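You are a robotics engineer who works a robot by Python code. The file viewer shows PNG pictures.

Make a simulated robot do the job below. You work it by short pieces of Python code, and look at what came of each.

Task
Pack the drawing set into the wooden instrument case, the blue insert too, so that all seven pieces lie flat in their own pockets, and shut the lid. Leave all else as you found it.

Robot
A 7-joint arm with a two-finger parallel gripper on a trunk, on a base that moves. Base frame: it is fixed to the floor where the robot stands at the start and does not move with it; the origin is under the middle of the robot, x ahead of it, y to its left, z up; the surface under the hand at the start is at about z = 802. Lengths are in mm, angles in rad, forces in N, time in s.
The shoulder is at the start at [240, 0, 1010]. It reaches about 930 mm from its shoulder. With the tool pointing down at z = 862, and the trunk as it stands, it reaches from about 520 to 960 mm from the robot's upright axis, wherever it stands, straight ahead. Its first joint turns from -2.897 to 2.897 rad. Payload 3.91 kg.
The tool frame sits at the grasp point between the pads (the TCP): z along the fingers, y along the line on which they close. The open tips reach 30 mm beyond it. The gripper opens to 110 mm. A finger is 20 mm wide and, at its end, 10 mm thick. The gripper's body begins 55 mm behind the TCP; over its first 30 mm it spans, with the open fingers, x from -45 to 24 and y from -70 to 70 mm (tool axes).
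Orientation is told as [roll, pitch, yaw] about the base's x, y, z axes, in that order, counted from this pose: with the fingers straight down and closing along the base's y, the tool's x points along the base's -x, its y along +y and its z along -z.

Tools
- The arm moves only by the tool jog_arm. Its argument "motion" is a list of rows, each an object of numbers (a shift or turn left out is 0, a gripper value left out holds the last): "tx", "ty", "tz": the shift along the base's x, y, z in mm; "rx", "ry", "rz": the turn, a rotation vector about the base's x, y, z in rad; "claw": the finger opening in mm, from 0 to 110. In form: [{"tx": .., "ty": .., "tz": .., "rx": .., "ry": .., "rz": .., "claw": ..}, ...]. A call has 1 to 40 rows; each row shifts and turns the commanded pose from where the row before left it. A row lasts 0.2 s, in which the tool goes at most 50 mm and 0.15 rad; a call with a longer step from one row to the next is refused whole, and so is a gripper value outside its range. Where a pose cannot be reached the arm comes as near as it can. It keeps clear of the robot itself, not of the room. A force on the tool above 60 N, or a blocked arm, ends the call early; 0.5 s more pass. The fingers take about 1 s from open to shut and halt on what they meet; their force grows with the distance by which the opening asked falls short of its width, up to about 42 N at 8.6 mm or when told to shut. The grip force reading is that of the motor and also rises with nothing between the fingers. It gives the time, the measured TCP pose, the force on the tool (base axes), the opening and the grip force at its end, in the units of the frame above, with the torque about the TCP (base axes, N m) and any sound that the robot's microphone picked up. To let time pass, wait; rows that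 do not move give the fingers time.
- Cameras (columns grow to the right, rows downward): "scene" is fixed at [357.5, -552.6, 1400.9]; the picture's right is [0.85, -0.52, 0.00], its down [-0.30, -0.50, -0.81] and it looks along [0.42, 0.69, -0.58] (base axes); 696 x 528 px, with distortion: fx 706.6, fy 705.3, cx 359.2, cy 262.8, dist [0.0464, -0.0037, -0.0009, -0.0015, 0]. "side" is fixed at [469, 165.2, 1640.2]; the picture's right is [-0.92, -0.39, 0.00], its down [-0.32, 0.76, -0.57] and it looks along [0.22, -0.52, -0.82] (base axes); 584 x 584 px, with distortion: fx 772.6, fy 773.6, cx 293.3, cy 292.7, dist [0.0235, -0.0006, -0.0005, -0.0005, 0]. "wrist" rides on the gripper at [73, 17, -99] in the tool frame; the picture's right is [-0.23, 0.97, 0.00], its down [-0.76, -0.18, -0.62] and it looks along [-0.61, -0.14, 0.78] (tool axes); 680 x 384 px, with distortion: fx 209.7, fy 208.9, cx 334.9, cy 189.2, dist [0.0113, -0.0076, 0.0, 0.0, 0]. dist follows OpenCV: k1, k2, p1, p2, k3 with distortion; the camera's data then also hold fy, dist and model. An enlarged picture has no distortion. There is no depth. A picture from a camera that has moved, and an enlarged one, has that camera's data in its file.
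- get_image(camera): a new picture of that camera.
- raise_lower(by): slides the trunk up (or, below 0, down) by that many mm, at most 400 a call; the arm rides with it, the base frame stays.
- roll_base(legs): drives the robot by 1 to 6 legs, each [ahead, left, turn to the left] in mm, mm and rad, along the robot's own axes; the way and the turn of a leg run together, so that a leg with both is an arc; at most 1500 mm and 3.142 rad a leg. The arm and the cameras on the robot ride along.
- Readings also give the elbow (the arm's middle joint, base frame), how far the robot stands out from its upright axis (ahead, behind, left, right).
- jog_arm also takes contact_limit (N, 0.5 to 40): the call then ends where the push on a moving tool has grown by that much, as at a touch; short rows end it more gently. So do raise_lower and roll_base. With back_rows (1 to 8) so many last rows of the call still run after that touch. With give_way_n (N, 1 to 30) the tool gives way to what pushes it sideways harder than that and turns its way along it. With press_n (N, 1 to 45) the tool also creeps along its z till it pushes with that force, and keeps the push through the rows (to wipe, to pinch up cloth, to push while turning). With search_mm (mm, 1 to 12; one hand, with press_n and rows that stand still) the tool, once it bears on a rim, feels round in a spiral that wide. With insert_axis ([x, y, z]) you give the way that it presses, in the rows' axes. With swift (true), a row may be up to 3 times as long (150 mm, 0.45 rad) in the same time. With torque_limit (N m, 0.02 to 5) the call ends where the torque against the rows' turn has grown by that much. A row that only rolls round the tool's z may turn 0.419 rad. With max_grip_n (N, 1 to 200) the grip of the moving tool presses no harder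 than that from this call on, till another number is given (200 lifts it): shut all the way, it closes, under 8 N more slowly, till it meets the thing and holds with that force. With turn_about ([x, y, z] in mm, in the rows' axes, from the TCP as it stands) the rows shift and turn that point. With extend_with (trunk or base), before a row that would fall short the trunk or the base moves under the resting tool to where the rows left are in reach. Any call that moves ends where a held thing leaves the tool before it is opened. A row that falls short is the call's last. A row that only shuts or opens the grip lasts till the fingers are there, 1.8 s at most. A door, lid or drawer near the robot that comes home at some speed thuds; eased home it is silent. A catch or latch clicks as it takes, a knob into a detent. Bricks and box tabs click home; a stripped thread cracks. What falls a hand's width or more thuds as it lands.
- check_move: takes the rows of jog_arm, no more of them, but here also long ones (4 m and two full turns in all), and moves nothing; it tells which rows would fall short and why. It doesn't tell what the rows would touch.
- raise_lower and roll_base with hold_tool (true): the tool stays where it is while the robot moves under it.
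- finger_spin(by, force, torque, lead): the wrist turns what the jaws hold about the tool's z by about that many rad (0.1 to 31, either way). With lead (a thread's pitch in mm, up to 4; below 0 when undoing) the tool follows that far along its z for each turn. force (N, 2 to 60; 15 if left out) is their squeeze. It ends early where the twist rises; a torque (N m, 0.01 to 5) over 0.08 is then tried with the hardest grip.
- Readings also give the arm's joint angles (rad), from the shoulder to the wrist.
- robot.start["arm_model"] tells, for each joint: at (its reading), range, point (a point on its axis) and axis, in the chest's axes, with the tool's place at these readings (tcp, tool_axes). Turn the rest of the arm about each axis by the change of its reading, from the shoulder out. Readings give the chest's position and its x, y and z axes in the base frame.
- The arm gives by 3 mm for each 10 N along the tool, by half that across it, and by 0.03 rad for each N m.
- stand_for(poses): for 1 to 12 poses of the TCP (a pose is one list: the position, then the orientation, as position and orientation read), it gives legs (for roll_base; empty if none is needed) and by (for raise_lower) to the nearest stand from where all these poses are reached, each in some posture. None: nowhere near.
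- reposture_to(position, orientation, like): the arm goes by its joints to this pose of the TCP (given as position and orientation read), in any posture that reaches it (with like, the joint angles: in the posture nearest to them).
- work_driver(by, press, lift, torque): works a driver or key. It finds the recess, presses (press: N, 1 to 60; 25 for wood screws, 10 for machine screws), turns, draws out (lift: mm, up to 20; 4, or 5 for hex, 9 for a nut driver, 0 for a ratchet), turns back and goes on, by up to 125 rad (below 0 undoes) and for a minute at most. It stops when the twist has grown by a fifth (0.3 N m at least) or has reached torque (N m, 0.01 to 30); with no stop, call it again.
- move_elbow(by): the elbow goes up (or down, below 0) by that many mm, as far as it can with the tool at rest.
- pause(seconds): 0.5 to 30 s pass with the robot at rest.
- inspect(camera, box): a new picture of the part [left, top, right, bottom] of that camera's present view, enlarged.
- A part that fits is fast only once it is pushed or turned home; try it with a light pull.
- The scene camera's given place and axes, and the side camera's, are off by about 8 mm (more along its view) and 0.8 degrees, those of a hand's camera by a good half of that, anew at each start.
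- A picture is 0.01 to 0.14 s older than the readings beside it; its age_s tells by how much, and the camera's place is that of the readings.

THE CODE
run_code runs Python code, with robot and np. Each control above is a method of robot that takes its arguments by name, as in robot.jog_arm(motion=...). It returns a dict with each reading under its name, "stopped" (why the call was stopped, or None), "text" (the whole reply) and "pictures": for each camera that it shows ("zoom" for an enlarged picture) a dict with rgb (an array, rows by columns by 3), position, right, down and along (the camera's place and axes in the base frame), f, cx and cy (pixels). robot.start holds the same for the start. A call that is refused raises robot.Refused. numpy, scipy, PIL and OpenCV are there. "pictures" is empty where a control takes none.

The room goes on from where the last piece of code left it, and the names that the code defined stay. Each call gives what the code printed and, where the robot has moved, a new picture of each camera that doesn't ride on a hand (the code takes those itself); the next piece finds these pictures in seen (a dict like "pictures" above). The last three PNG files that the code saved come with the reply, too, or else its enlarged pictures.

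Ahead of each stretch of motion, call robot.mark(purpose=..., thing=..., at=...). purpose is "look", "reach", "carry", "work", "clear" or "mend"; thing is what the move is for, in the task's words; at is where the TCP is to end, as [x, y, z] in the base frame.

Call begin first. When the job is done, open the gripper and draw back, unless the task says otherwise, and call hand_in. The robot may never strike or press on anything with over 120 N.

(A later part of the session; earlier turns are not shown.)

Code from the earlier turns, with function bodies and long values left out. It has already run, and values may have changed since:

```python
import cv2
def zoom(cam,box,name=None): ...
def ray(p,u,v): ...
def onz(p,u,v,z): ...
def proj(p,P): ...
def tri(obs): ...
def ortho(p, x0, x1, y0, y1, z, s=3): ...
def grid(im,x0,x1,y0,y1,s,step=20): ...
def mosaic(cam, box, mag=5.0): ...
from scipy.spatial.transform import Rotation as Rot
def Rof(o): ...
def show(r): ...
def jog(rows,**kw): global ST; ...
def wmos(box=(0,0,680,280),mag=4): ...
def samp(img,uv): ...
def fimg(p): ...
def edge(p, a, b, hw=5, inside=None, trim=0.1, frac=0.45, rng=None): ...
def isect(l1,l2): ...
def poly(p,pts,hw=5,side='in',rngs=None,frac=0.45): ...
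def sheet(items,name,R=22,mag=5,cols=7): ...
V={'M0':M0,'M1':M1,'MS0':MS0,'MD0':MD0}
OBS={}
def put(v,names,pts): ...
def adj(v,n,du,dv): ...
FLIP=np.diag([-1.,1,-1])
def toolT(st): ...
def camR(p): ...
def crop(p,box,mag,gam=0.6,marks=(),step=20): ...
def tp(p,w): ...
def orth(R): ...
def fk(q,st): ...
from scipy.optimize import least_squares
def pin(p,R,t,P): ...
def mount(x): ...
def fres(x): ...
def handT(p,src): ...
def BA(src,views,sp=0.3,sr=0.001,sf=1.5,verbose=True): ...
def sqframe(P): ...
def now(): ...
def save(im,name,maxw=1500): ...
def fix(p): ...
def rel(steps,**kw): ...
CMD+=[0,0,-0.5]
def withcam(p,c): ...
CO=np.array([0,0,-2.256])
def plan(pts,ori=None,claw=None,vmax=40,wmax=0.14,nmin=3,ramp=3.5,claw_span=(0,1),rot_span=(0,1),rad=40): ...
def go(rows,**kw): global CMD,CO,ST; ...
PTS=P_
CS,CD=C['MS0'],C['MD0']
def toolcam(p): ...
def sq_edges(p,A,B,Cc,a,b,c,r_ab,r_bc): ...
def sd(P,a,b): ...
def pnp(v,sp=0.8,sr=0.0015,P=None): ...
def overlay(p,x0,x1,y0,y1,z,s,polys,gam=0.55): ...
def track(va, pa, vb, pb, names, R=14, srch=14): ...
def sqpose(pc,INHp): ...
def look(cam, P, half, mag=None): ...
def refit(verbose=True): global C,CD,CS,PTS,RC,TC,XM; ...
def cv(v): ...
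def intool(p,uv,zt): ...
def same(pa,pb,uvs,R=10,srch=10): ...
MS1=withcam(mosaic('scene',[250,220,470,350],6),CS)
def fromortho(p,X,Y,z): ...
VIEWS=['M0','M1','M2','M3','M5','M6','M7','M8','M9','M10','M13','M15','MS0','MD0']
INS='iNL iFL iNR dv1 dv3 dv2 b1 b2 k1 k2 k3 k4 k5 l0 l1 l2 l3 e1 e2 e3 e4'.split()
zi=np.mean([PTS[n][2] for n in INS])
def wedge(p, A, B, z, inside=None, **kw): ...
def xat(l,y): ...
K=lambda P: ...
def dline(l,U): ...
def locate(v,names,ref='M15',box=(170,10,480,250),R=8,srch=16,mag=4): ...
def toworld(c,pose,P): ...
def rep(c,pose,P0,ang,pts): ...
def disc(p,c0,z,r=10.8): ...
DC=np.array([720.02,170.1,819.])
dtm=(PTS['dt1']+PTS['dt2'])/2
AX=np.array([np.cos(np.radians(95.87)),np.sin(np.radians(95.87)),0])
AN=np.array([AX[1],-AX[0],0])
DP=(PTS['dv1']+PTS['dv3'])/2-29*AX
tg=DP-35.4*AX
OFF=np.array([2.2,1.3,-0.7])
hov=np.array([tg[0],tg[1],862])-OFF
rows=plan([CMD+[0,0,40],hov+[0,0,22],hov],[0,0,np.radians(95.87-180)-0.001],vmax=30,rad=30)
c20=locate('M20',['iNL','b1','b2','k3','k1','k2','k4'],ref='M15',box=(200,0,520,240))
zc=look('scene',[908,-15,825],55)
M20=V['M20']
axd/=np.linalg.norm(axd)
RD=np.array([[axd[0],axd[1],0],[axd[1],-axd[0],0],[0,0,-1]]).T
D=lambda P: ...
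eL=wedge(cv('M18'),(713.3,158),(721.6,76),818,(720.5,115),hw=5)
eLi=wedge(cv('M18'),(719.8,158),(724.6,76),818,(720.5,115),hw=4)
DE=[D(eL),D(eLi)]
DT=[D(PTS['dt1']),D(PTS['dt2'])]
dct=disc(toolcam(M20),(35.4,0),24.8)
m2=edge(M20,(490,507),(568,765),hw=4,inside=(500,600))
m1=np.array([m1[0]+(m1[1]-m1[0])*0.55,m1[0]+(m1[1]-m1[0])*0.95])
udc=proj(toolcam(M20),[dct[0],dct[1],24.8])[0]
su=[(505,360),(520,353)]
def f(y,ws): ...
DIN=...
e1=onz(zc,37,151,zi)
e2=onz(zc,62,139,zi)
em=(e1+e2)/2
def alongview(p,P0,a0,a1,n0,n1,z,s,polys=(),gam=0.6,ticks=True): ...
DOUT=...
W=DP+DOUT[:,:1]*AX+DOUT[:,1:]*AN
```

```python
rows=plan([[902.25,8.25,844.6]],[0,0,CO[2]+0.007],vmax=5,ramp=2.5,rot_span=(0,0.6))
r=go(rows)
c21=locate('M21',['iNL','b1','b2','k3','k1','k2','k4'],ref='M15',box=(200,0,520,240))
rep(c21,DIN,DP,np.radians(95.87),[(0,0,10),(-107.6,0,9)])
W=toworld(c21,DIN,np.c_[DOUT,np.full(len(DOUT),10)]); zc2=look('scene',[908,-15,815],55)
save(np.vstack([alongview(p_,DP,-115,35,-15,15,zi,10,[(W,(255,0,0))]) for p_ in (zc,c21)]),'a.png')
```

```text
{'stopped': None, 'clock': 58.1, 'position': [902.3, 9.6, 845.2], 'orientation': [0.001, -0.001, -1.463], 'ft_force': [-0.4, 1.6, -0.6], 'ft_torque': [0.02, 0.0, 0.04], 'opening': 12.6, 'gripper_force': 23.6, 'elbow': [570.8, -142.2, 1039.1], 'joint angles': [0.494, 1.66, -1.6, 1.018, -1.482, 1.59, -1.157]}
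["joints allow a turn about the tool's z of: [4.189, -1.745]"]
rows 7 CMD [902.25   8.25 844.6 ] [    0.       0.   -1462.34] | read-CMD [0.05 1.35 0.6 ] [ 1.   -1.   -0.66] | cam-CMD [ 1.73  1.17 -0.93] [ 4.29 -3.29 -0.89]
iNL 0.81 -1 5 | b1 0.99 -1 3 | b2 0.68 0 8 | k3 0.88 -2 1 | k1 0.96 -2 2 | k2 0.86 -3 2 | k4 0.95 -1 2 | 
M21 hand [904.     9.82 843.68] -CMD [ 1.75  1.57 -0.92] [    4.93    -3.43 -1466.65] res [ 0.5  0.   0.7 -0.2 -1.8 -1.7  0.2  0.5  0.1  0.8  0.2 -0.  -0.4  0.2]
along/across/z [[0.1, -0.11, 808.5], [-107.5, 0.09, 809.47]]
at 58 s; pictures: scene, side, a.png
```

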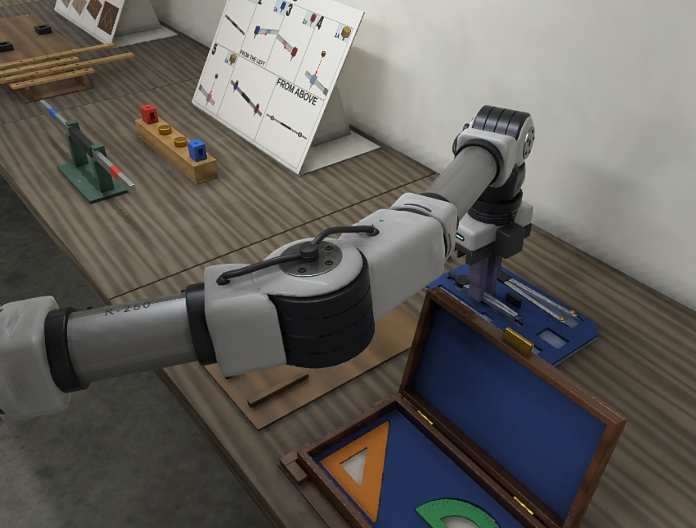

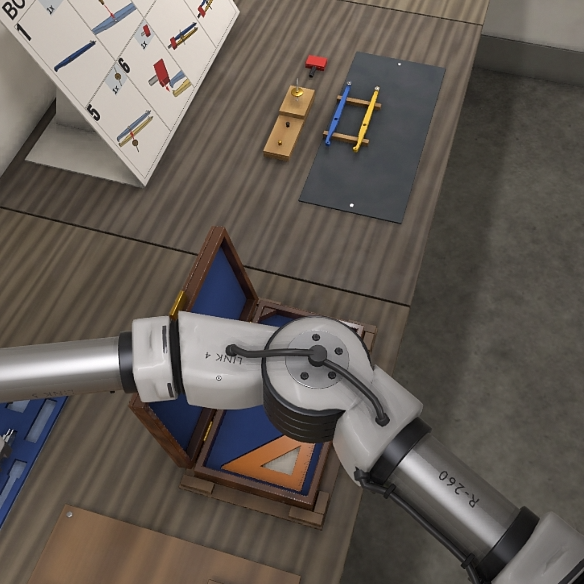

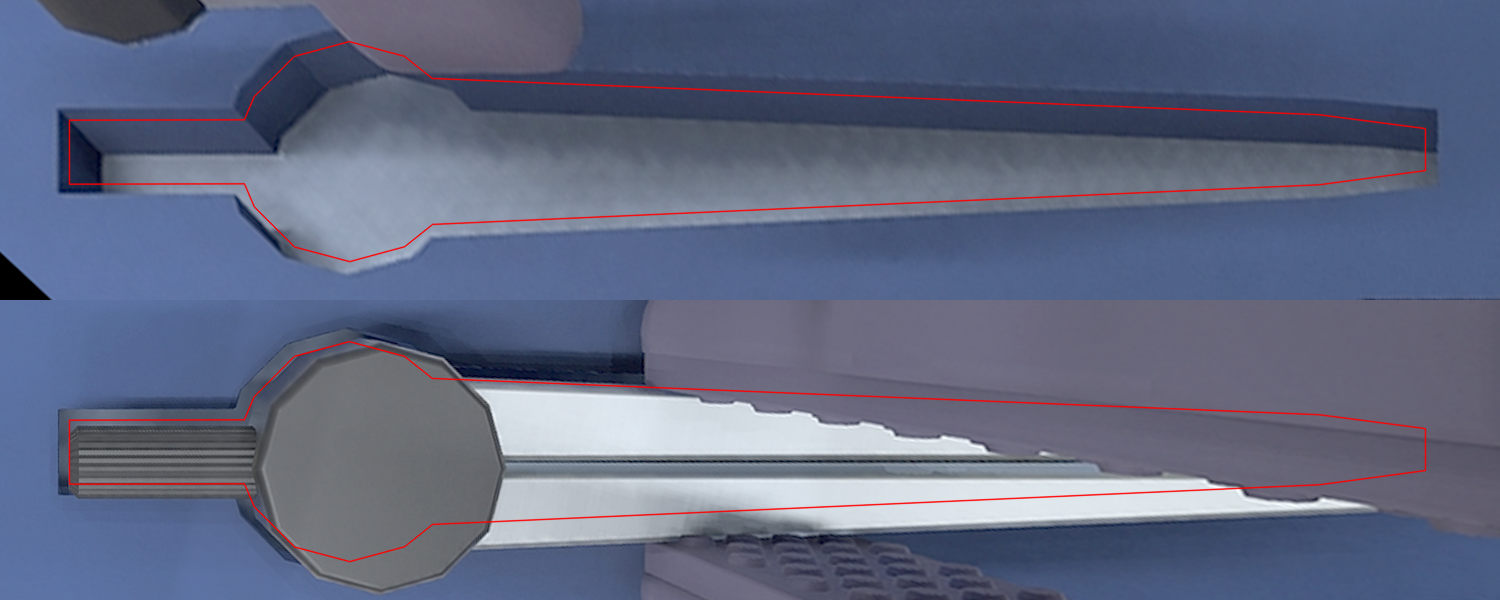

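```python
DOWN=lambda d,dx=0,dy=0:[dict(tx=dx*a,ty=dy*a,tz=-d*w) for w,a in zip((.12,.17,.19,.19,.15,.11,.07),(.7,.3,0,0,0,0,0))]+[dict(tz=0),dict(tz=0)]
r=go(DOWN(6.8),contact_limit=3)
c22=locate('M22',['iNL','b1','k3','k1','k2','k4'],ref='M15',box=(200,0,520,240))
rep(c22,DIN,DP,np.radians(95.87),[(0,0,10),(-107.6,0,9)])
save(look('scene',[908,-5,812],55),'a.png')
```

```text
{'stopped': None, 'clock': 60.1, 'position': [902.3, 10.1, 837.7], 'orientation': [0.001, -0.001, -1.463], 'ft_force': [-1.0, 0.0, 1.5], 'ft_torque': [-0.01, 0.03, -0.01], 'opening': 12.6, 'gripper_force': 23.9, 'elbow': [574.3, -139.7, 1036.2], 'joint angles': [0.496, 1.651, -1.606, 1.023, -1.487, 1.581, -1.152]}
['mean force: [0.36, 0.08, 0.93]', "joints allow a turn about the tool's z of: [4.189, -1.745]"]
rows 9 CMD [902.25   8.25 837.8 ] [    0.       0.   -1462.34] | read-CMD [ 0.05  1.85 -0.1 ] [ 1.   -1.   -0.66] | cam-CMD [ 1.49  3.24 -1.56] [ 2.66 -1.19  1.04]
iNL 0.81 -3 -11 | b1 0.99 -3 -12 | k3 0.92 -3 -14 | k1 0.95 -3 -15 | k2 0.9 -4 -15 | k4 0.95 -2 -13 | 
M22 hand [903.78  10.26 837.28] -CMD [ 1.53  2.01 -0.52] [    3.19    -1.3  -1465.32] res [-0.  -0.5  0.1 -0.7  0.4  0.6 -0.4  0.8  0.3 -0.2 -0.3  0.4]
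along/across/z [[0.63, -0.4, 802.18], [-106.97, -0.05, 802.92]]
at 60 s; pictures: scene, side, a.png
```

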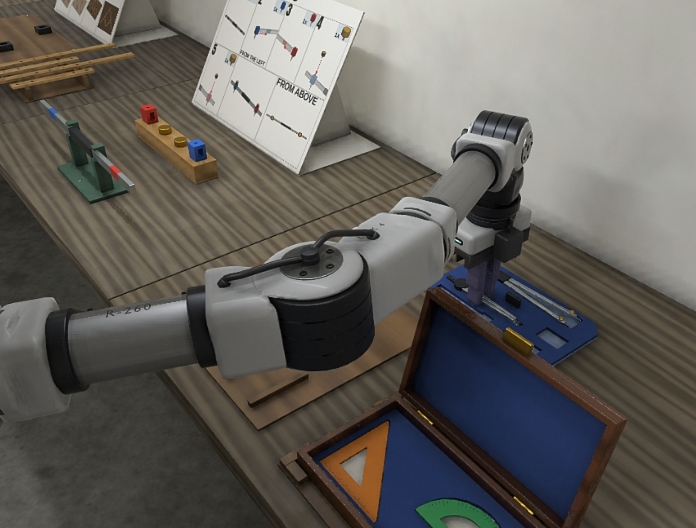

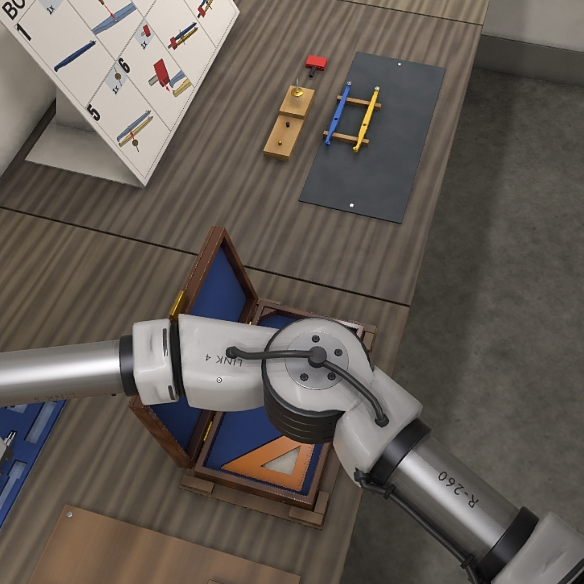

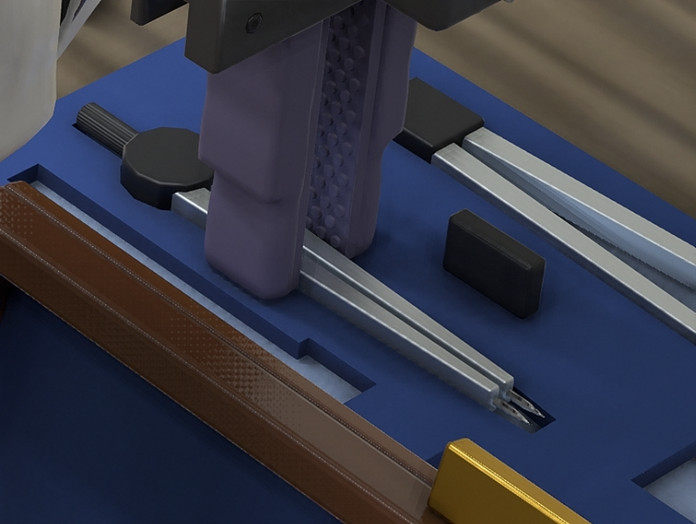

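```python
c=cv('M18')
bl=wedge(c,(765.5,172),(773.2,97),818,None,hw=5); br=wedge(c,(773,172),(780.6,97),818,None,hw=5); print(bl,br)
robot.mark(purpose='clear',thing='dividers',at=[902,8,875])
r=go([dict(claw=18),dict(tz=0),dict(tz=1.5),dict(tz=4)])
GB=np.array([775.1,114.5,818]); OFF=np.array([1.8,1.2,-0.8])
hov=np.array([GB[0],GB[1],865])-OFF
rows=plan([[CMD[0],CMD[1],880],hov+[0,0,15],hov],[0,0,np.radians(95.75-180)],vmax=34,rad=30)
robot.mark(purpose='reach',thing='extension bar',at=[775,114.5,844.5])
r=go(rows)
c23=locate('M23',['iNL','b1','b2','dv1','dv3'],ref='M18',box=(220,0,600,240))
save(crop(V['M23'],(0,0,V['M23']['rgb'].shape[1],V['M23']['rgb'].shape[0]),1,gam=0.8,step=100),'a.png',1800)
BC=np.array([773.0,134.5,0])
save(np.vstack([alongview(p_,BC,-65,45,-12,12,818,12,[]) for p_ in (cv('M18'),cv('M13'),c23)]),'b.png')
```

```text
[[765.69 171.98 818.  ]
 [773.47  96.98 818.  ]] [[773.18 171.98 818.  ]
 [780.7   96.99 818.  ]]
{'stopped': None, 'clock': 61.8, 'position': [902.5, 9.6, 844.2], 'orientation': [0.001, -0.001, -1.463], 'ft_force': [0.6, -0.1, -0.4], 'ft_torque': [0.03, 0.0, -0.03], 'opening': 18.5, 'gripper_force': 0.1, 'elbow': [572.3, -140.2, 1039.5], 'joint angles': [0.497, 1.658, -1.602, 1.023, -1.484, 1.587, -1.155]}
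["joints allow a turn about the tool's z of: [4.189, -1.745]"]
rows 4 CMD [902.25   8.25 843.3 ] [    0.       0.   -1462.34] | read-CMD [0.25 1.35 0.9 ] [ 1.   -1.   -0.66] | cam-CMD [ 1.5  1.5 -0.5] [ 4.59 -0.99 -1.38]
{'stopped': None, 'clock': 64.3, 'position': [772.1, 115.2, 864.7], 'orientation': [0.001, -0.001, -1.471], 'ft_force': [0.2, -0.2, -0.6], 'ft_torque': [-0.02, 0.0, 0.01], 'opening': 18.5, 'gripper_force': 0.0, 'elbow': [554.4, -172.4, 1060.1], 'joint angles': [0.602, 1.707, -1.543, 1.618, -1.433, 1.592, -0.653]}
["joints allow a turn about the tool's z of: [3.84, -2.269]"]
rows 11 CMD [773.3 113.3 865.8] [    0.       0.   -1470.43] | read-CMD [-1.2  1.9 -1.1] [ 1.   -1.   -0.57] | cam-CMD [ 1.68  1.62 -0.83] [-0.4   0.52 -0.87]
iNL 0.83 7 -1 | b1 0.99 5 0 | b2 0.99 5 0 | dv1 0.58 12 9 | dv3 0.99 6 0 | 
M23 hand [774.02 114.69 864.4 ] -CMD [ 0.72  1.39 -1.4 ] [   -1.23     0.56 -1470.85] res [-0.3  1.2  1.7  1.4 -0.1 -0.2 -5.1 -8.1  0.9 -0.1]
at 64 s; pictures: scene, side, a.png, b.png
```

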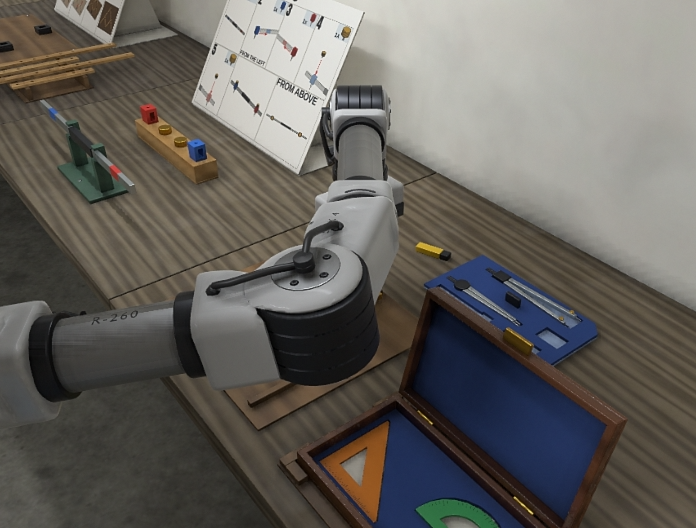

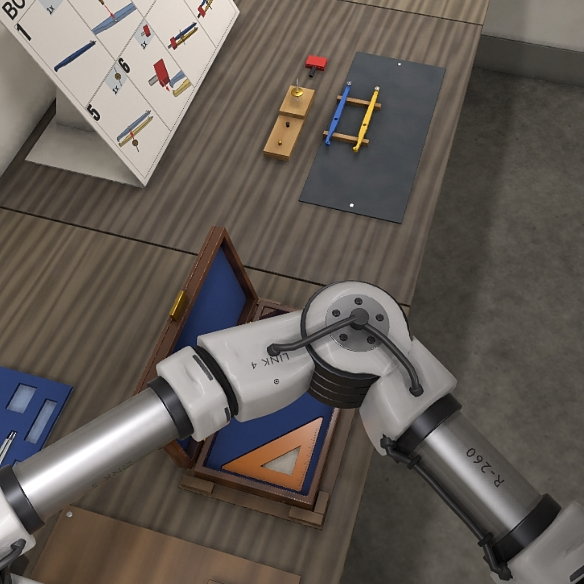

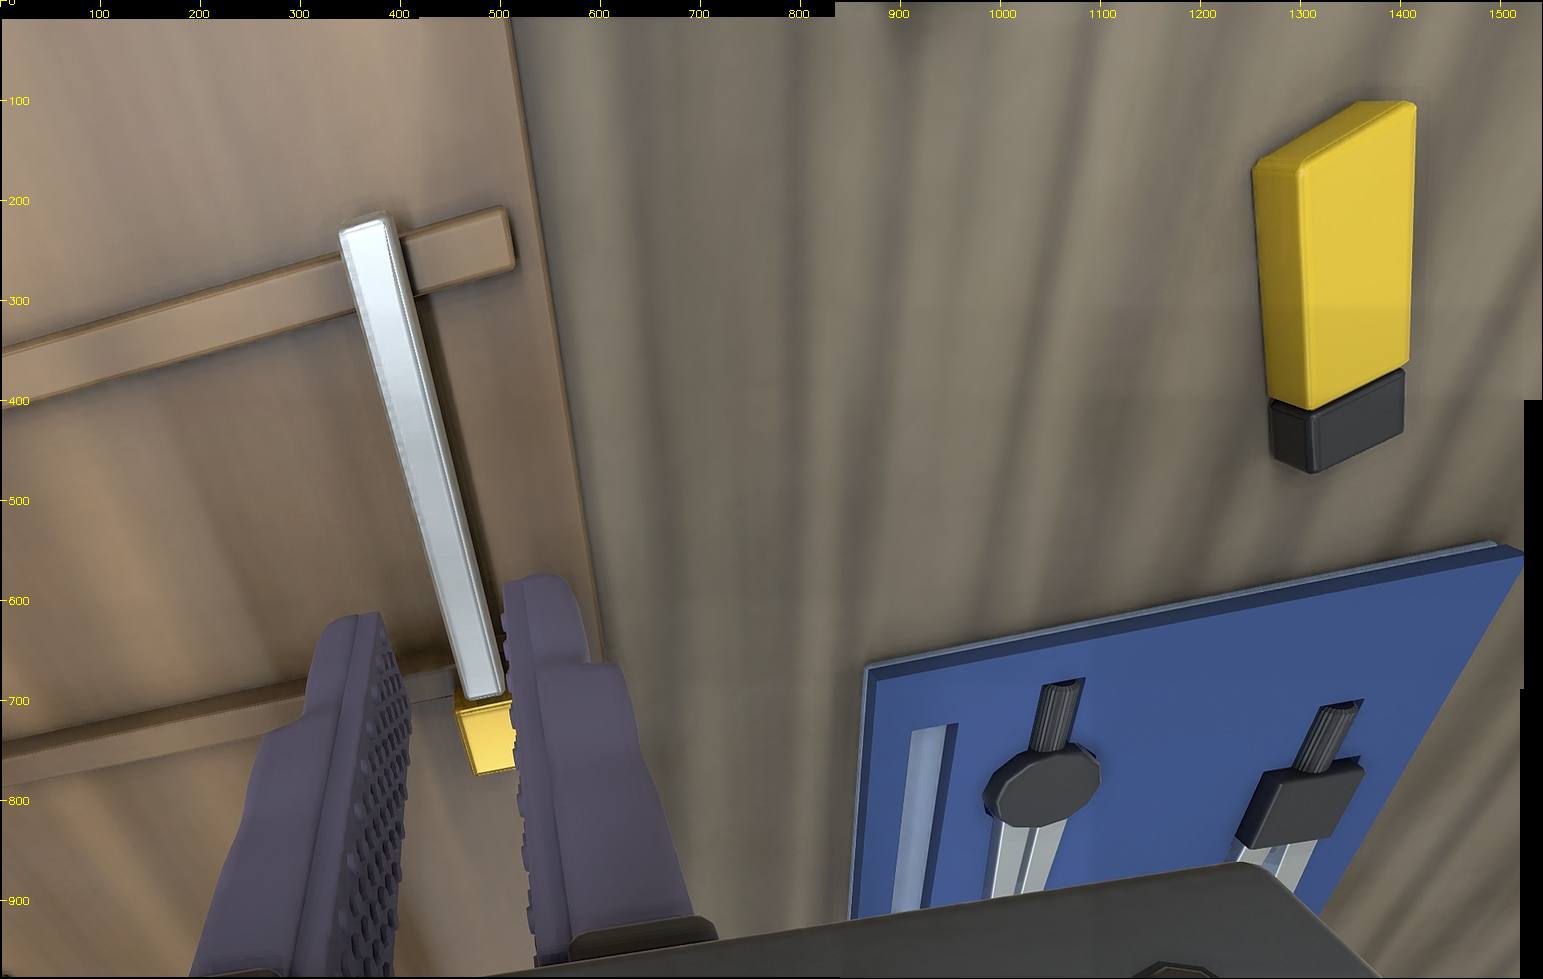

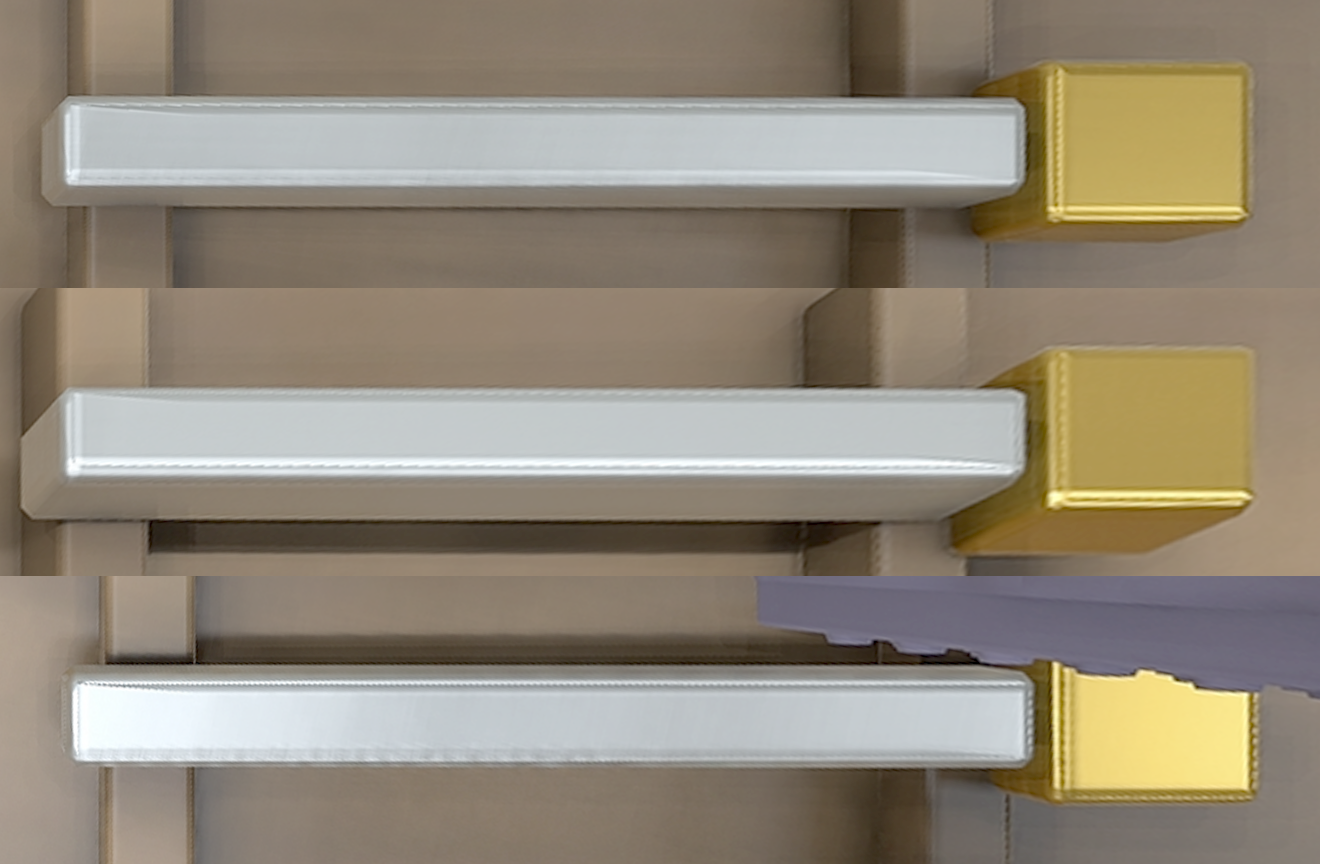

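```python
OBS.pop(('M23','dv1'),None)
rows=plan([[CMD[0]+0.2,CMD[1],845.3]],[0,0,np.radians(95.85-180)],vmax=7,ramp=2)
r=go(rows+[dict(tz=0),dict(claw=0),dict(tz=0),dict(tz=0)],max_grip_n=20)
assert 6<r['opening']<9 and r['gripper_force']>8
c24=locate('M24',['iNL','b1','b2','dv3'],ref='M18',box=(250,0,600,240))
BP=(PTS['b1']+PTS['b2'])/2-1.05*AX; tg=BP-59.7*AX; print(BP,tg)
hov=np.array([tg[0],tg[1],860])-[1.7,1.7,-1]
rows=plan([CMD+[0,0,38],hov+[0,0,22],hov],[0,0,np.radians(95.87-180)+0.003],vmax=26,rad=30)
robot.mark(purpose='carry',thing='extension bar',at=[float(tg[0]),float(tg[1]),837])
r=go(rows)
c25=locate('M25',['iNL','dv3','k3','k1','k2','k4','pinF'],ref='M15',box=(200,0,540,240))
save(crop(V['M25'],(0,0,V['M25']['rgb'].shape[1],V['M25']['rgb'].shape[0]),1,gam=0.7,step=100),'a.png',1800)
```

```text
{'stopped': None, 'clock': 67.2, 'position': [773.0, 114.6, 844.5], 'orientation': [0.001, 0.001, -1.471], 'ft_force': [1.2, 0.9, 0.4], 'ft_torque': [0.05, 0.02, 0.04], 'opening': 6.7, 'gripper_force': 33.7, 'elbow': [554.4, -174.7, 1047.0], 'joint angles': [0.604, 1.682, -1.571, 1.623, -1.459, 1.564, -0.653]}
['mean force: [0.04, -0.24, 0.12]', "joints allow a turn about the tool's z of: [3.84, -2.269]"]
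rows 10 CMD [773.5 113.3 845.3] [    0.      0.  -1468.7] | read-CMD [-0.5  1.3 -0.8] [ 1.   1.  -2.3] | cam-CMD [ 0.53  1.39 -1.69] [-0.39  1.27 -1.79]
iNL 0.97 -4 -4 | b1 0.99 -4 -3 | b2 0.99 -4 -3 | dv3 0.98 -4 -3 | 
M24 hand [774.71 114.1  844.02] -CMD [ 1.21  0.8  -1.28] [   -0.56     1.17 -1470.38] res [ 0.6  0.6  0.9  1.1 -1.1 -0.7 -0.2 -0.7]
[873.23  64.15 806.43] [879.33   4.76 806.43]
{'stopped': None, 'clock': 70.0, 'position': [877.3, 4.8, 860.7], 'orientation': [0.001, 0.001, -1.471], 'ft_force': [0.4, 0.0, -0.5], 'ft_torque': [0.02, 0.03, 0.02], 'opening': 6.7, 'gripper_force': 33.3, 'elbow': [558.0, -165.4, 1049.2], 'joint angles': [0.579, 1.682, -1.576, 1.166, -1.464, 1.609, -1.084]}
["joints allow a turn about the tool's z of: [4.014, -1.92]"]
rows 12 CMD [877.63   3.06 861.  ] [    0.       0.   -1465.36] | read-CMD [-0.33  1.74 -0.3 ] [ 1.    1.   -5.64] | cam-CMD [ 1.37  1.7  -0.36] [-1.31  1.07 -5.71]
iNL 0.8 -2 -6 | dv3 0.48 -8 4 | k3 0.9 3 -6 | k1 0.96 3 -7 | k2 0.86 2 -7 | k4 0.95 2 -5 | pinF 0.95 -2 -1 | 
M25 hand [879.02   4.18 860.15] -CMD [ 1.38  1.12 -0.85] [   -1.72     1.1  -1473.28] res [-0.9  0.5  6.2 -8.3 -0.   0.8 -0.8  0.7 -0.1  0.1 -0.5  0.   0.3  0. ]
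at 70 s; pictures: scene, side, a.png
```

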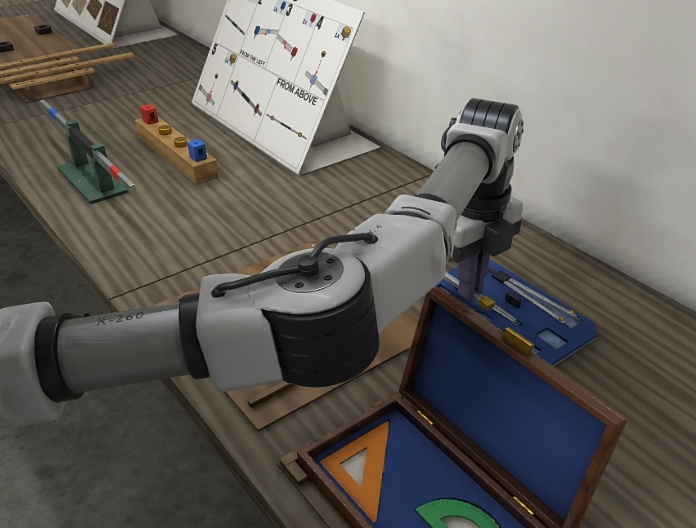

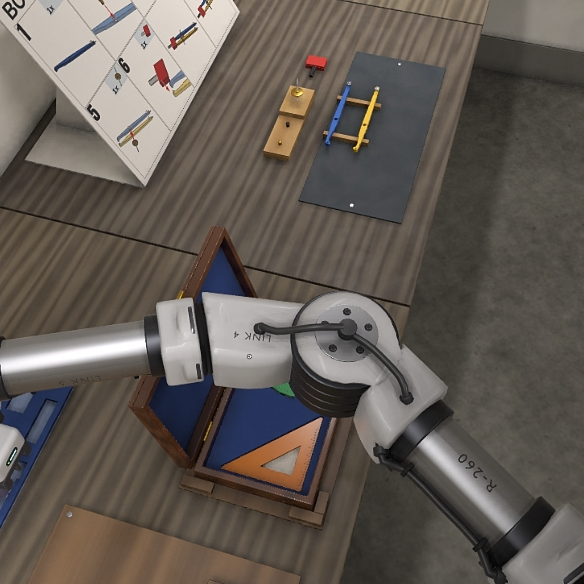

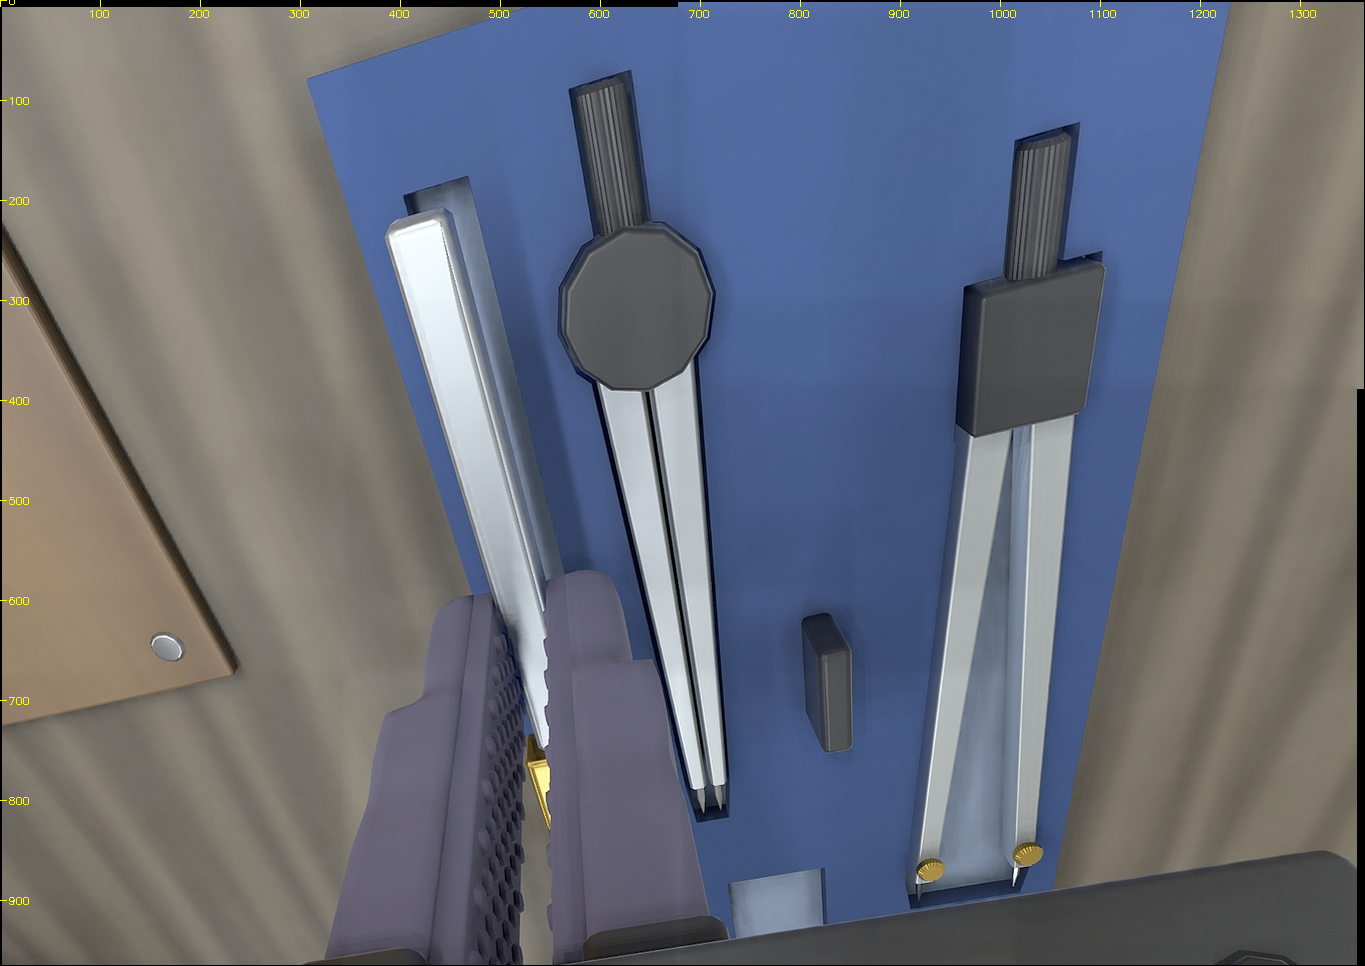

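```python
M25=V['M25']
put('M25','iNL b1 b2 dv1 dv3 k1 k2 k3 e1 e4 dv2',[(307,79),(403,196),(468,176),(568.5,90),(631,70),(1015,141),(1080,122),(1102,251),(728,884),(825,867),(730,817)])
sheet([(v+' '+n,V[v],q) for (v,n),q in OBS.items() if v=='M25'],'a.png',R=14,mag=4,cols=13)
VIEWS+=['M20','M25']; refit(False); c25=cv('M25'); print(c25['t'],c25['t']-CMD,Rot.from_matrix(c25['R']@FLIP).as_euler('xyz')*1000)
print({n:(proj(c25,PTS[n])[0]-OBS[('M25',n)]).round(1).tolist() for (v,n) in OBS if v=='M25'})
print({n:PTS[n].round(1).tolist() for n in INS}); zi=np.mean([PTS[n][2] for n in INS if n!='k5']); print(zi)
def toolview(p,x0,x1,y0,y1,z,s,gam=0.6,polys=()):
    X,Y=np.meshgrid(np.arange(x1,x0,-1/s),np.arange(y1,y0,-1/s)); uv=proj(toolcam(p),np.stack([X.ravel(),Y.ravel(),np.full(X.size,z)],1)).astype(np.float32)
    im=cv2.remap(p['rgb'],uv[:,0].reshape(X.shape),uv[:,1].reshape(X.shape),cv2.INTER_CUBIC); im=np.ascontiguousarray(((im/255.)**gam*255).astype(np.uint8))
    for P in polys:
        P=np.array(P,float); cv2.polylines(im,[np.round(np.stack([(x1-P[:,0])*s,(y1-P[:,1])*s],1)*16).astype(np.int32)],True,(255,0,0),1,cv2.LINE_AA,4)
    return im
BOUT=np.array([(60,-3.75),(60,3.75),(-20.2,3.75),(-20.2,6.5),(-37.5,6.5),(-37.5,-6.5),(-20.2,-6.5),(-20.2,-3.75)])
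BP=(PTS['b1']+PTS['b2'])/2-1.05*AX
le=edge(M25,(387,238),(541,742),hw=4,rng=(0.03,0.68)); print(intool(M25,le,26.3))
BIN=np.array([0,0,0,0,0,26.0]); W=toworld(c25,BIN,np.c_[BOUT,np.full(8,8.)]); rep(c25,BIN,BP,np.radians(95.87),[(60,0,8),(-37.5,0,9)])
save(np.vstack([toolview(M25,-45,65,-12,12,26.0,12,polys=[BOUT])]+[alongview(p_,BP,-105,5,-12,12,zi,12,[(W,(255,0,0))]) for p_ in (cv('MD0'),cv('M0'),cv('M20'))]),'b.png')
```

```text
[878.87   4.18 859.98] [ 1.23  1.12 -1.02] [   -1.25     1.6  -1471.  ]
{'iNL': [-0.2, 0.6], 'dv3': [-0.4, 0.5], 'k3': [0.1, 0.1], 'k1': [0.2, -0.5], 'k2': [-0.0, -0.0], 'k4': [0.2, -0.2], 'pinF': [-0.2, -0.2], 'b1': [0.1, -0.4], 'b2': [-0.1, 1.6], 'dv1': [0.9, -0.9], 'e1': [0.0, -0.0], 'e4': [-0.4, 0.1], 'dv2': [-0.3, -0.6]}
{'iNL': [858.3, 79.3, 805.9], 'iFL': [976.2, 91.5, 806.4], 'iNR': [879.9, -137.5, 806.8], 'dv1': [893.1, 73.6, 806.7], 'dv3': [901.5, 74.4, 806.5], 'dv2': [915.4, -62.5, 806.5], 'b1': [868.2, 64.9, 806.5], 'b2': [877.8, 65.8, 806.6], 'k1': [953.9, 59.7, 806.5], 'k2': [962.4, 60.7, 806.4], 'k3': [969.7, 44.3, 806.4], 'k4': [950.1, 42.3, 806.6], 'k5': [989.0, -97.0, 804.9], 'l0': [880.6, -58.8, 806.1], 'l1': [895.8, -56.9, 806.5], 'l2': [901.8, -112.4, 805.7], 'l3': [886.4, -114.1, 805.8], 'e1': [915.1, -85.3, 806.5], 'e2': [918.6, -120.6, 806.7], 'e3': [942.5, -117.8, 806.1], 'e4': [938.6, -82.6, 806.3]}
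806.3710663244206
[[ 59.11  -3.69  26.3 ]
 [-18.74  -3.58  26.3 ]]
along/across/z [[-0.36, -0.28, 826.08], [-97.86, -0.54, 824.92]]
at 70 s; pictures: a.png, b.png
```

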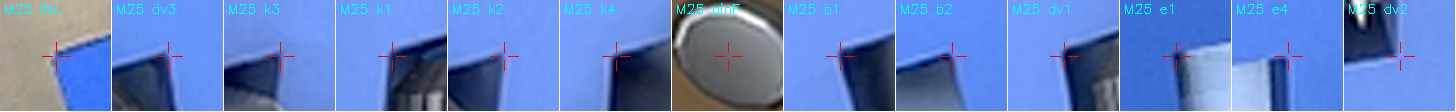

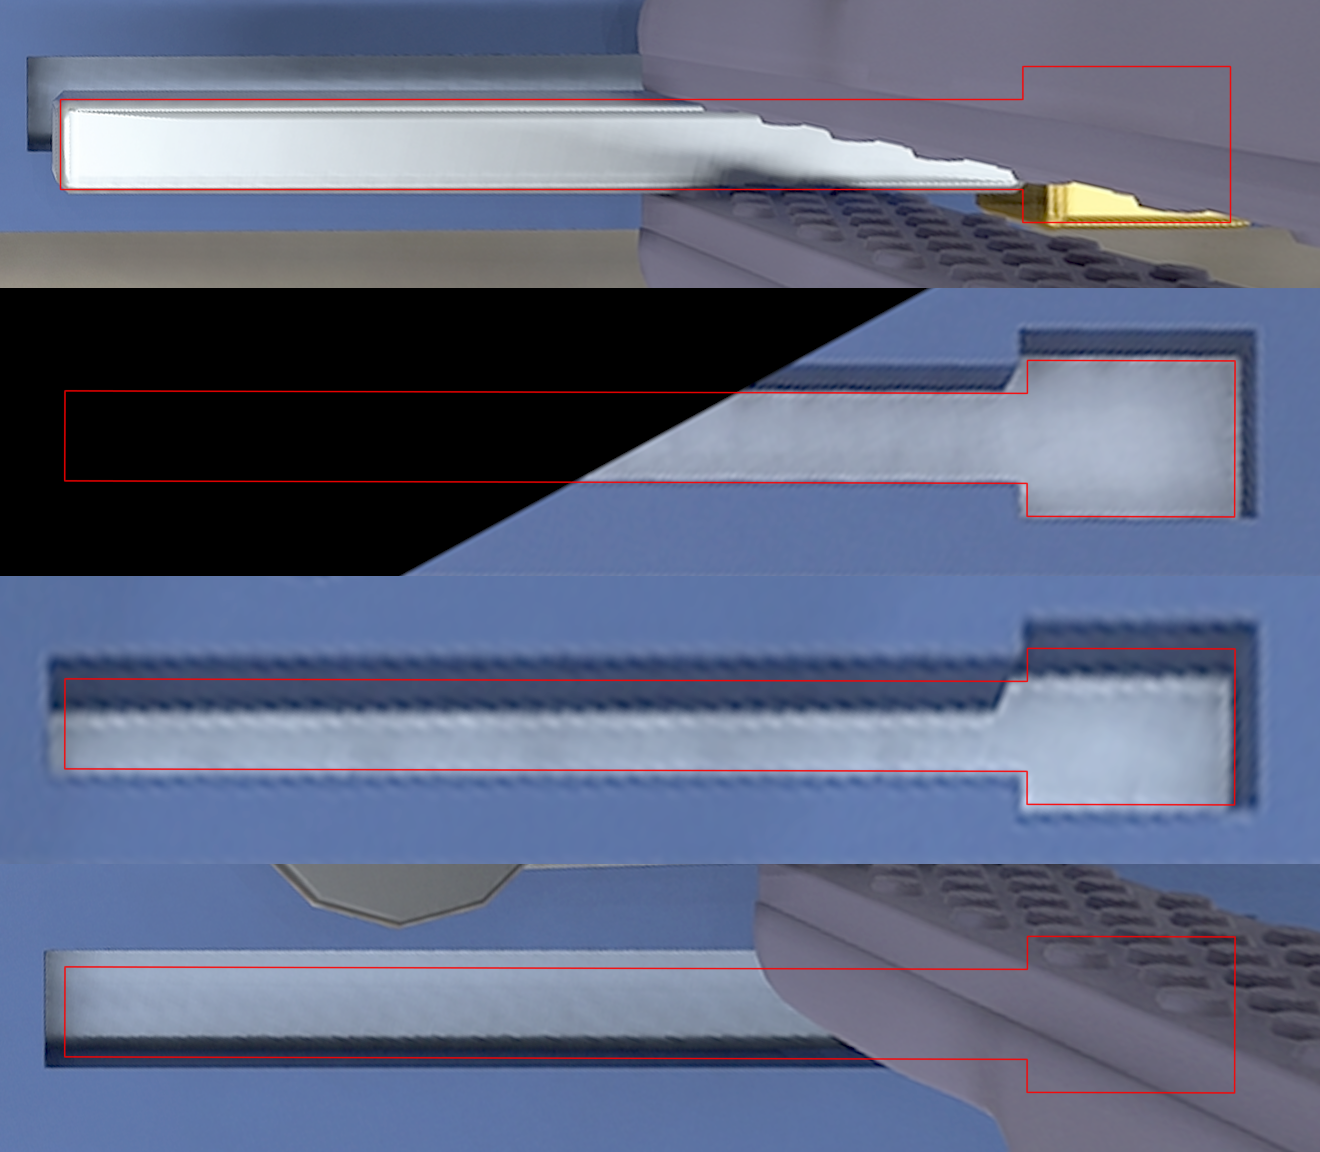

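```python
rows=plan([CMD+[0.3,-0.1,-16.4]],[0,0,CO[2]+0.004],vmax=5,ramp=2.5,rot_span=(0,0.6))
r=go(rows)
REF=['iNL','dv1','dv3','k3','k1','k2','k4','pinF','dv2']
c26=locate('M26',REF,ref='M25',box=(200,0,560,240))
rep(c26,BIN,BP,np.radians(95.87),[(60,0,8),(-37.5,0,9)])
W=toworld(c26,BIN,np.c_[BOUT,np.full(8,8.)])
save(np.vstack([alongview(p_,BP,-105,5,-12,12,zi,12,[(W,(255,0,0))]) for p_ in (cv('M0'),c26)]),'b.png')
```

```text
{'stopped': None, 'clock': 71.7, 'position': [878.6, 4.1, 843.7], 'orientation': [0.0, 0.001, -1.461], 'ft_force': [-0.7, 0.0, -0.3], 'ft_torque': [-0.02, 0.02, 0.0], 'opening': 6.7, 'gripper_force': 33.9, 'elbow': [556.3, -167.9, 1037.7], 'joint angles': [0.581, 1.662, -1.59, 1.171, -1.478, 1.588, -1.089]}
["joints allow a turn about the tool's z of: [4.014, -1.92]"]
rows 7 CMD [877.93   2.96 844.6 ] [    0.       0.   -1461.36] | read-CMD [ 0.67  1.14 -0.9 ] [0.   1.   0.36] | cam-CMD [ 0.56  1.44 -0.94] [-0.69  2.1  -2.36]
iNL 0.99 -8 -5 | dv1 0.99 -6 -5 | dv3 0.99 -6 -5 | k3 0.99 -3 -2 | k1 0.99 -4 -3 | k2 0.99 -3 -3 | k4 0.99 -4 -2 | pinF 0.99 -6 -1 | dv2 0.99 -4 0 | 
M26 hand [879.3    3.9  843.25] -CMD [ 1.36  0.94 -1.35] [   -0.8      2.13 -1462.83] res [-0.   1.2  1.  -0.6 -0.3  1.   0.   0.1  0.1 -0.9 -0.  -0.1  0.1 -0.3 -0.6 -0.2 -0.3 -0.2]
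along/across/z [[-0.67, -0.36, 809.38], [-98.16, 0.18, 808.17]]
at 72 s; pictures: scene, side, b.png
```

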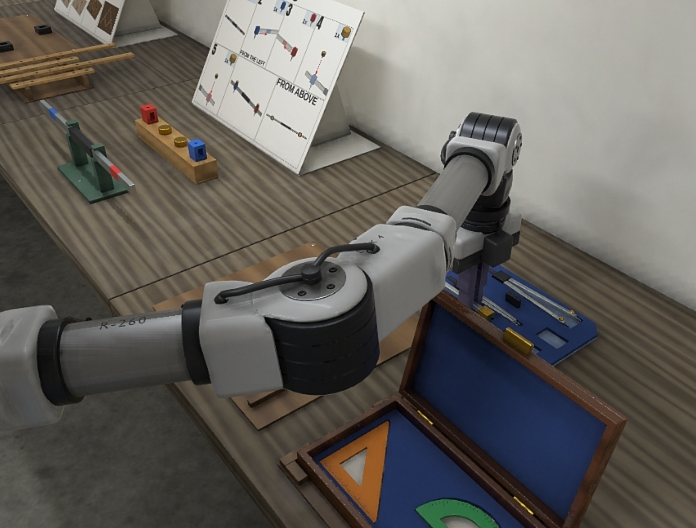

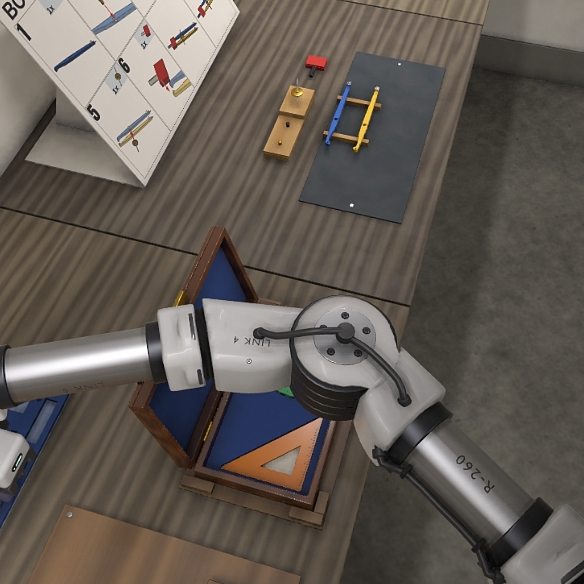

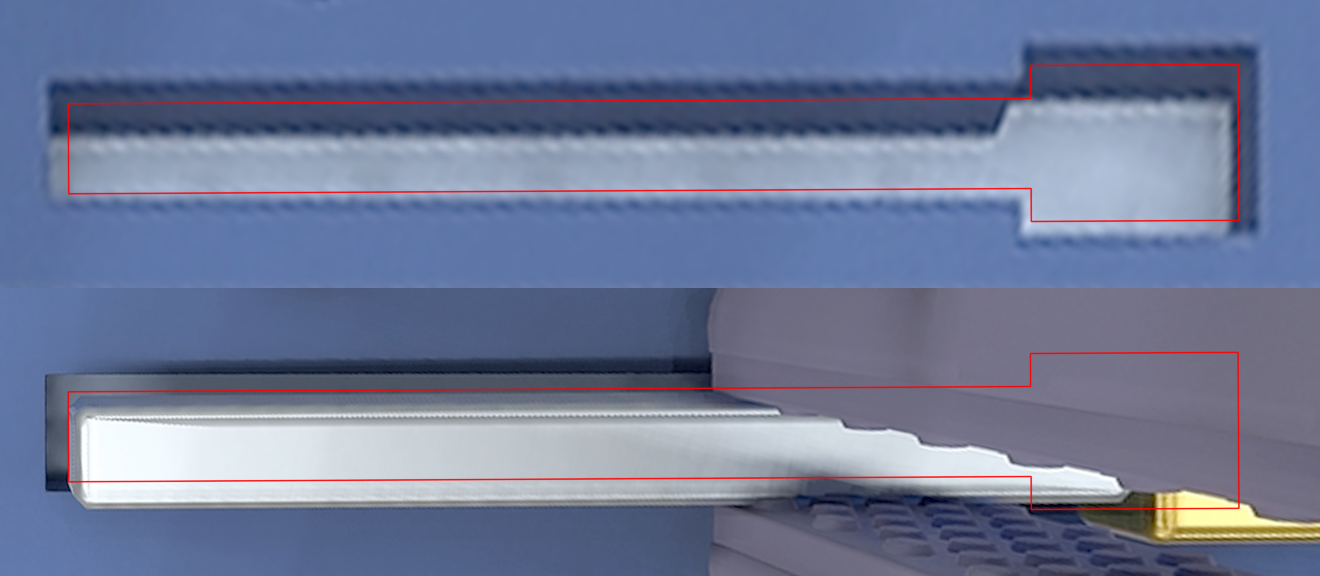

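```python
r=go(DOWN(6.6,0.1,0.2),contact_limit=3)
c27=locate('M27',REF,ref='M25',box=(200,0,560,240))
rep(c27,BIN,BP,np.radians(95.87),[(60,0,8),(-37.5,0,9)])
print(same(V['M26'],V['M27'],[(392,240),(440,225),(530,765)]))
save(look('scene',[885,0,812],55),'a.png')
```

```text
{'stopped': None, 'clock': 73.7, 'position': [876.6, 4.5, 837.6], 'orientation': [0.0, 0.001, -1.461], 'ft_force': [-0.4, -1.3, -0.2], 'ft_torque': [-0.02, 0.02, -0.02], 'opening': 6.7, 'gripper_force': 34.0, 'elbow': [559.0, -168.2, 1037.9], 'joint angles': [0.581, 1.655, -1.595, 1.175, -1.484, 1.58, -1.089]}
['mean force: [0.13, -0.01, -0.27]', "joints allow a turn about the tool's z of: [4.014, -1.92]"]
rows 9 CMD [878.03   3.16 838.  ] [    0.       0.   -1461.36] | read-CMD [-1.43  1.34 -0.4 ] [0.   1.   0.36] | cam-CMD [ 0.94  2.15 -0.01] [0.81 1.29 0.58]
iNL 0.99 -7 -15 | dv1 1.0 -4 -15 | dv3 0.99 -3 -16 | k3 0.99 4 -12 | k1 0.99 3 -14 | k2 0.99 4 -15 | k4 1.0 2 -11 | pinF 0.99 -2 -4 | dv2 0.99 0 -3 | 
M27 hand [879.16   4.01 837.58] -CMD [ 1.12  0.84 -0.42] [    0.3      1.44 -1462.69] res [ 0.1  1.6  1.3 -0.3 -0.1  0.2  0.3 -0.4 -0.3 -0.   0.2 -0.1 -2.3 -0.6 -0.4 -0.4]
along/across/z [[-0.57, -0.45, 803.67], [-98.07, 0.1, 802.53]]
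[[ 0.01  0.    1.  ]
 [ 0.01  0.02  1.  ]
 [ 0.02 -0.01  1.  ]]
at 74 s; pictures: scene, side, a.png
```

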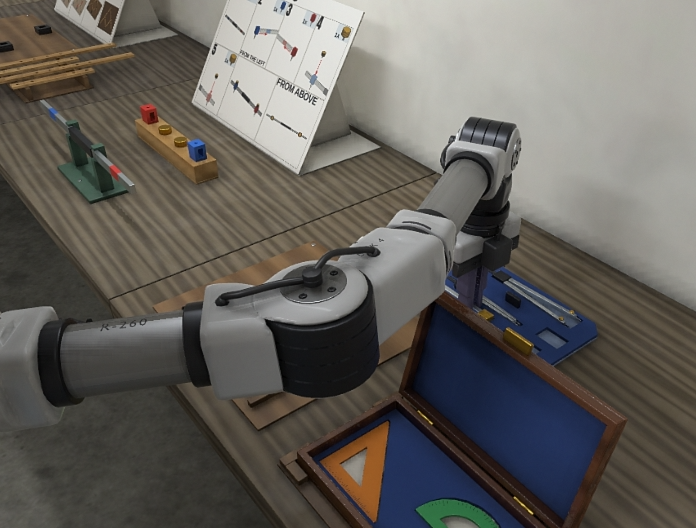

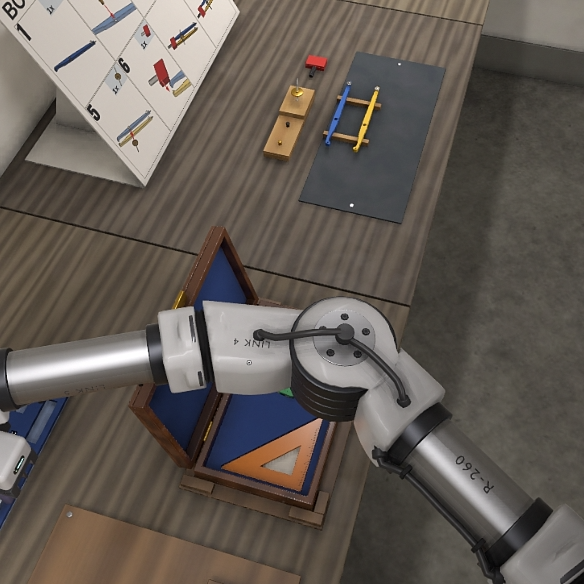

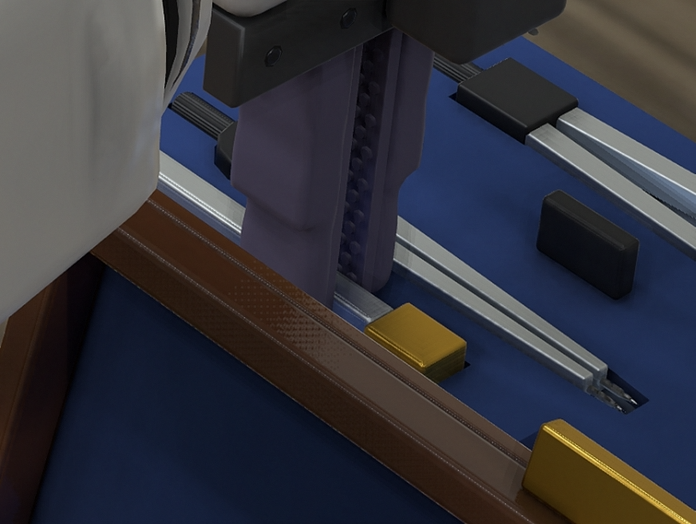

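```python
MS1=withcam(MS1,CS); c23=pnp('M23')
def ov(p,x0,x1,y0,y1,z,s=7): return grid(overlay(p,x0,x1,y0,y1,z,s,[],gam=0.8),x0,x1,y0,y1,s,10)
a=np.hstack([ov(p_,890,945,105,180,811,6.5) for p_ in (cv('M0'),c23,MS1)]); b=np.hstack([ov(p_,815,870,175,250,811,6.5) for p_ in (cv('M0'),cv('M13'),MS1)])
save(np.vstack([a,b]),'a.png')
print('lead',tri([(c23,1299,167),(MS1,987,156),]),tri([(c23,1416,102),(MS1,1015,130)]),tri([(c23,1312,473),(MS1,1178,214)]),tri([(c23,1404,432),(MS1,1197,191)]))
print('eraser',tri([(cv('M13'),1450,162),(MS1,713,161)]),tri([(cv('M13'),1450,56),(MS1,653,145)]))
```

```text
M23 hand [773.9  114.86 864.71] -CMD [-104.14  111.69   26.71] [   -0.89     0.57 -1470.95] res [-0.8  0.8  0.9  1.2 -0.5 -1.   0.1 -0.9]
lead (array([901.8, 161.5, 808.7]), [0.3, 0.3]) (array([914.4, 167.1, 809. ]), [0.0, 0.0]) (array([926.3, 114.2, 808.6]), [0.5, 0.5]) (array([937.2, 119.9, 808.9]), [0.1, 0.1])
eraser (array([839.5, 195.3, 809.5]), [0.2, 0.2]) (array([831.1, 210.6, 809.1]), [0.1, 0.1])
at 74 s; pictures: a.png
```

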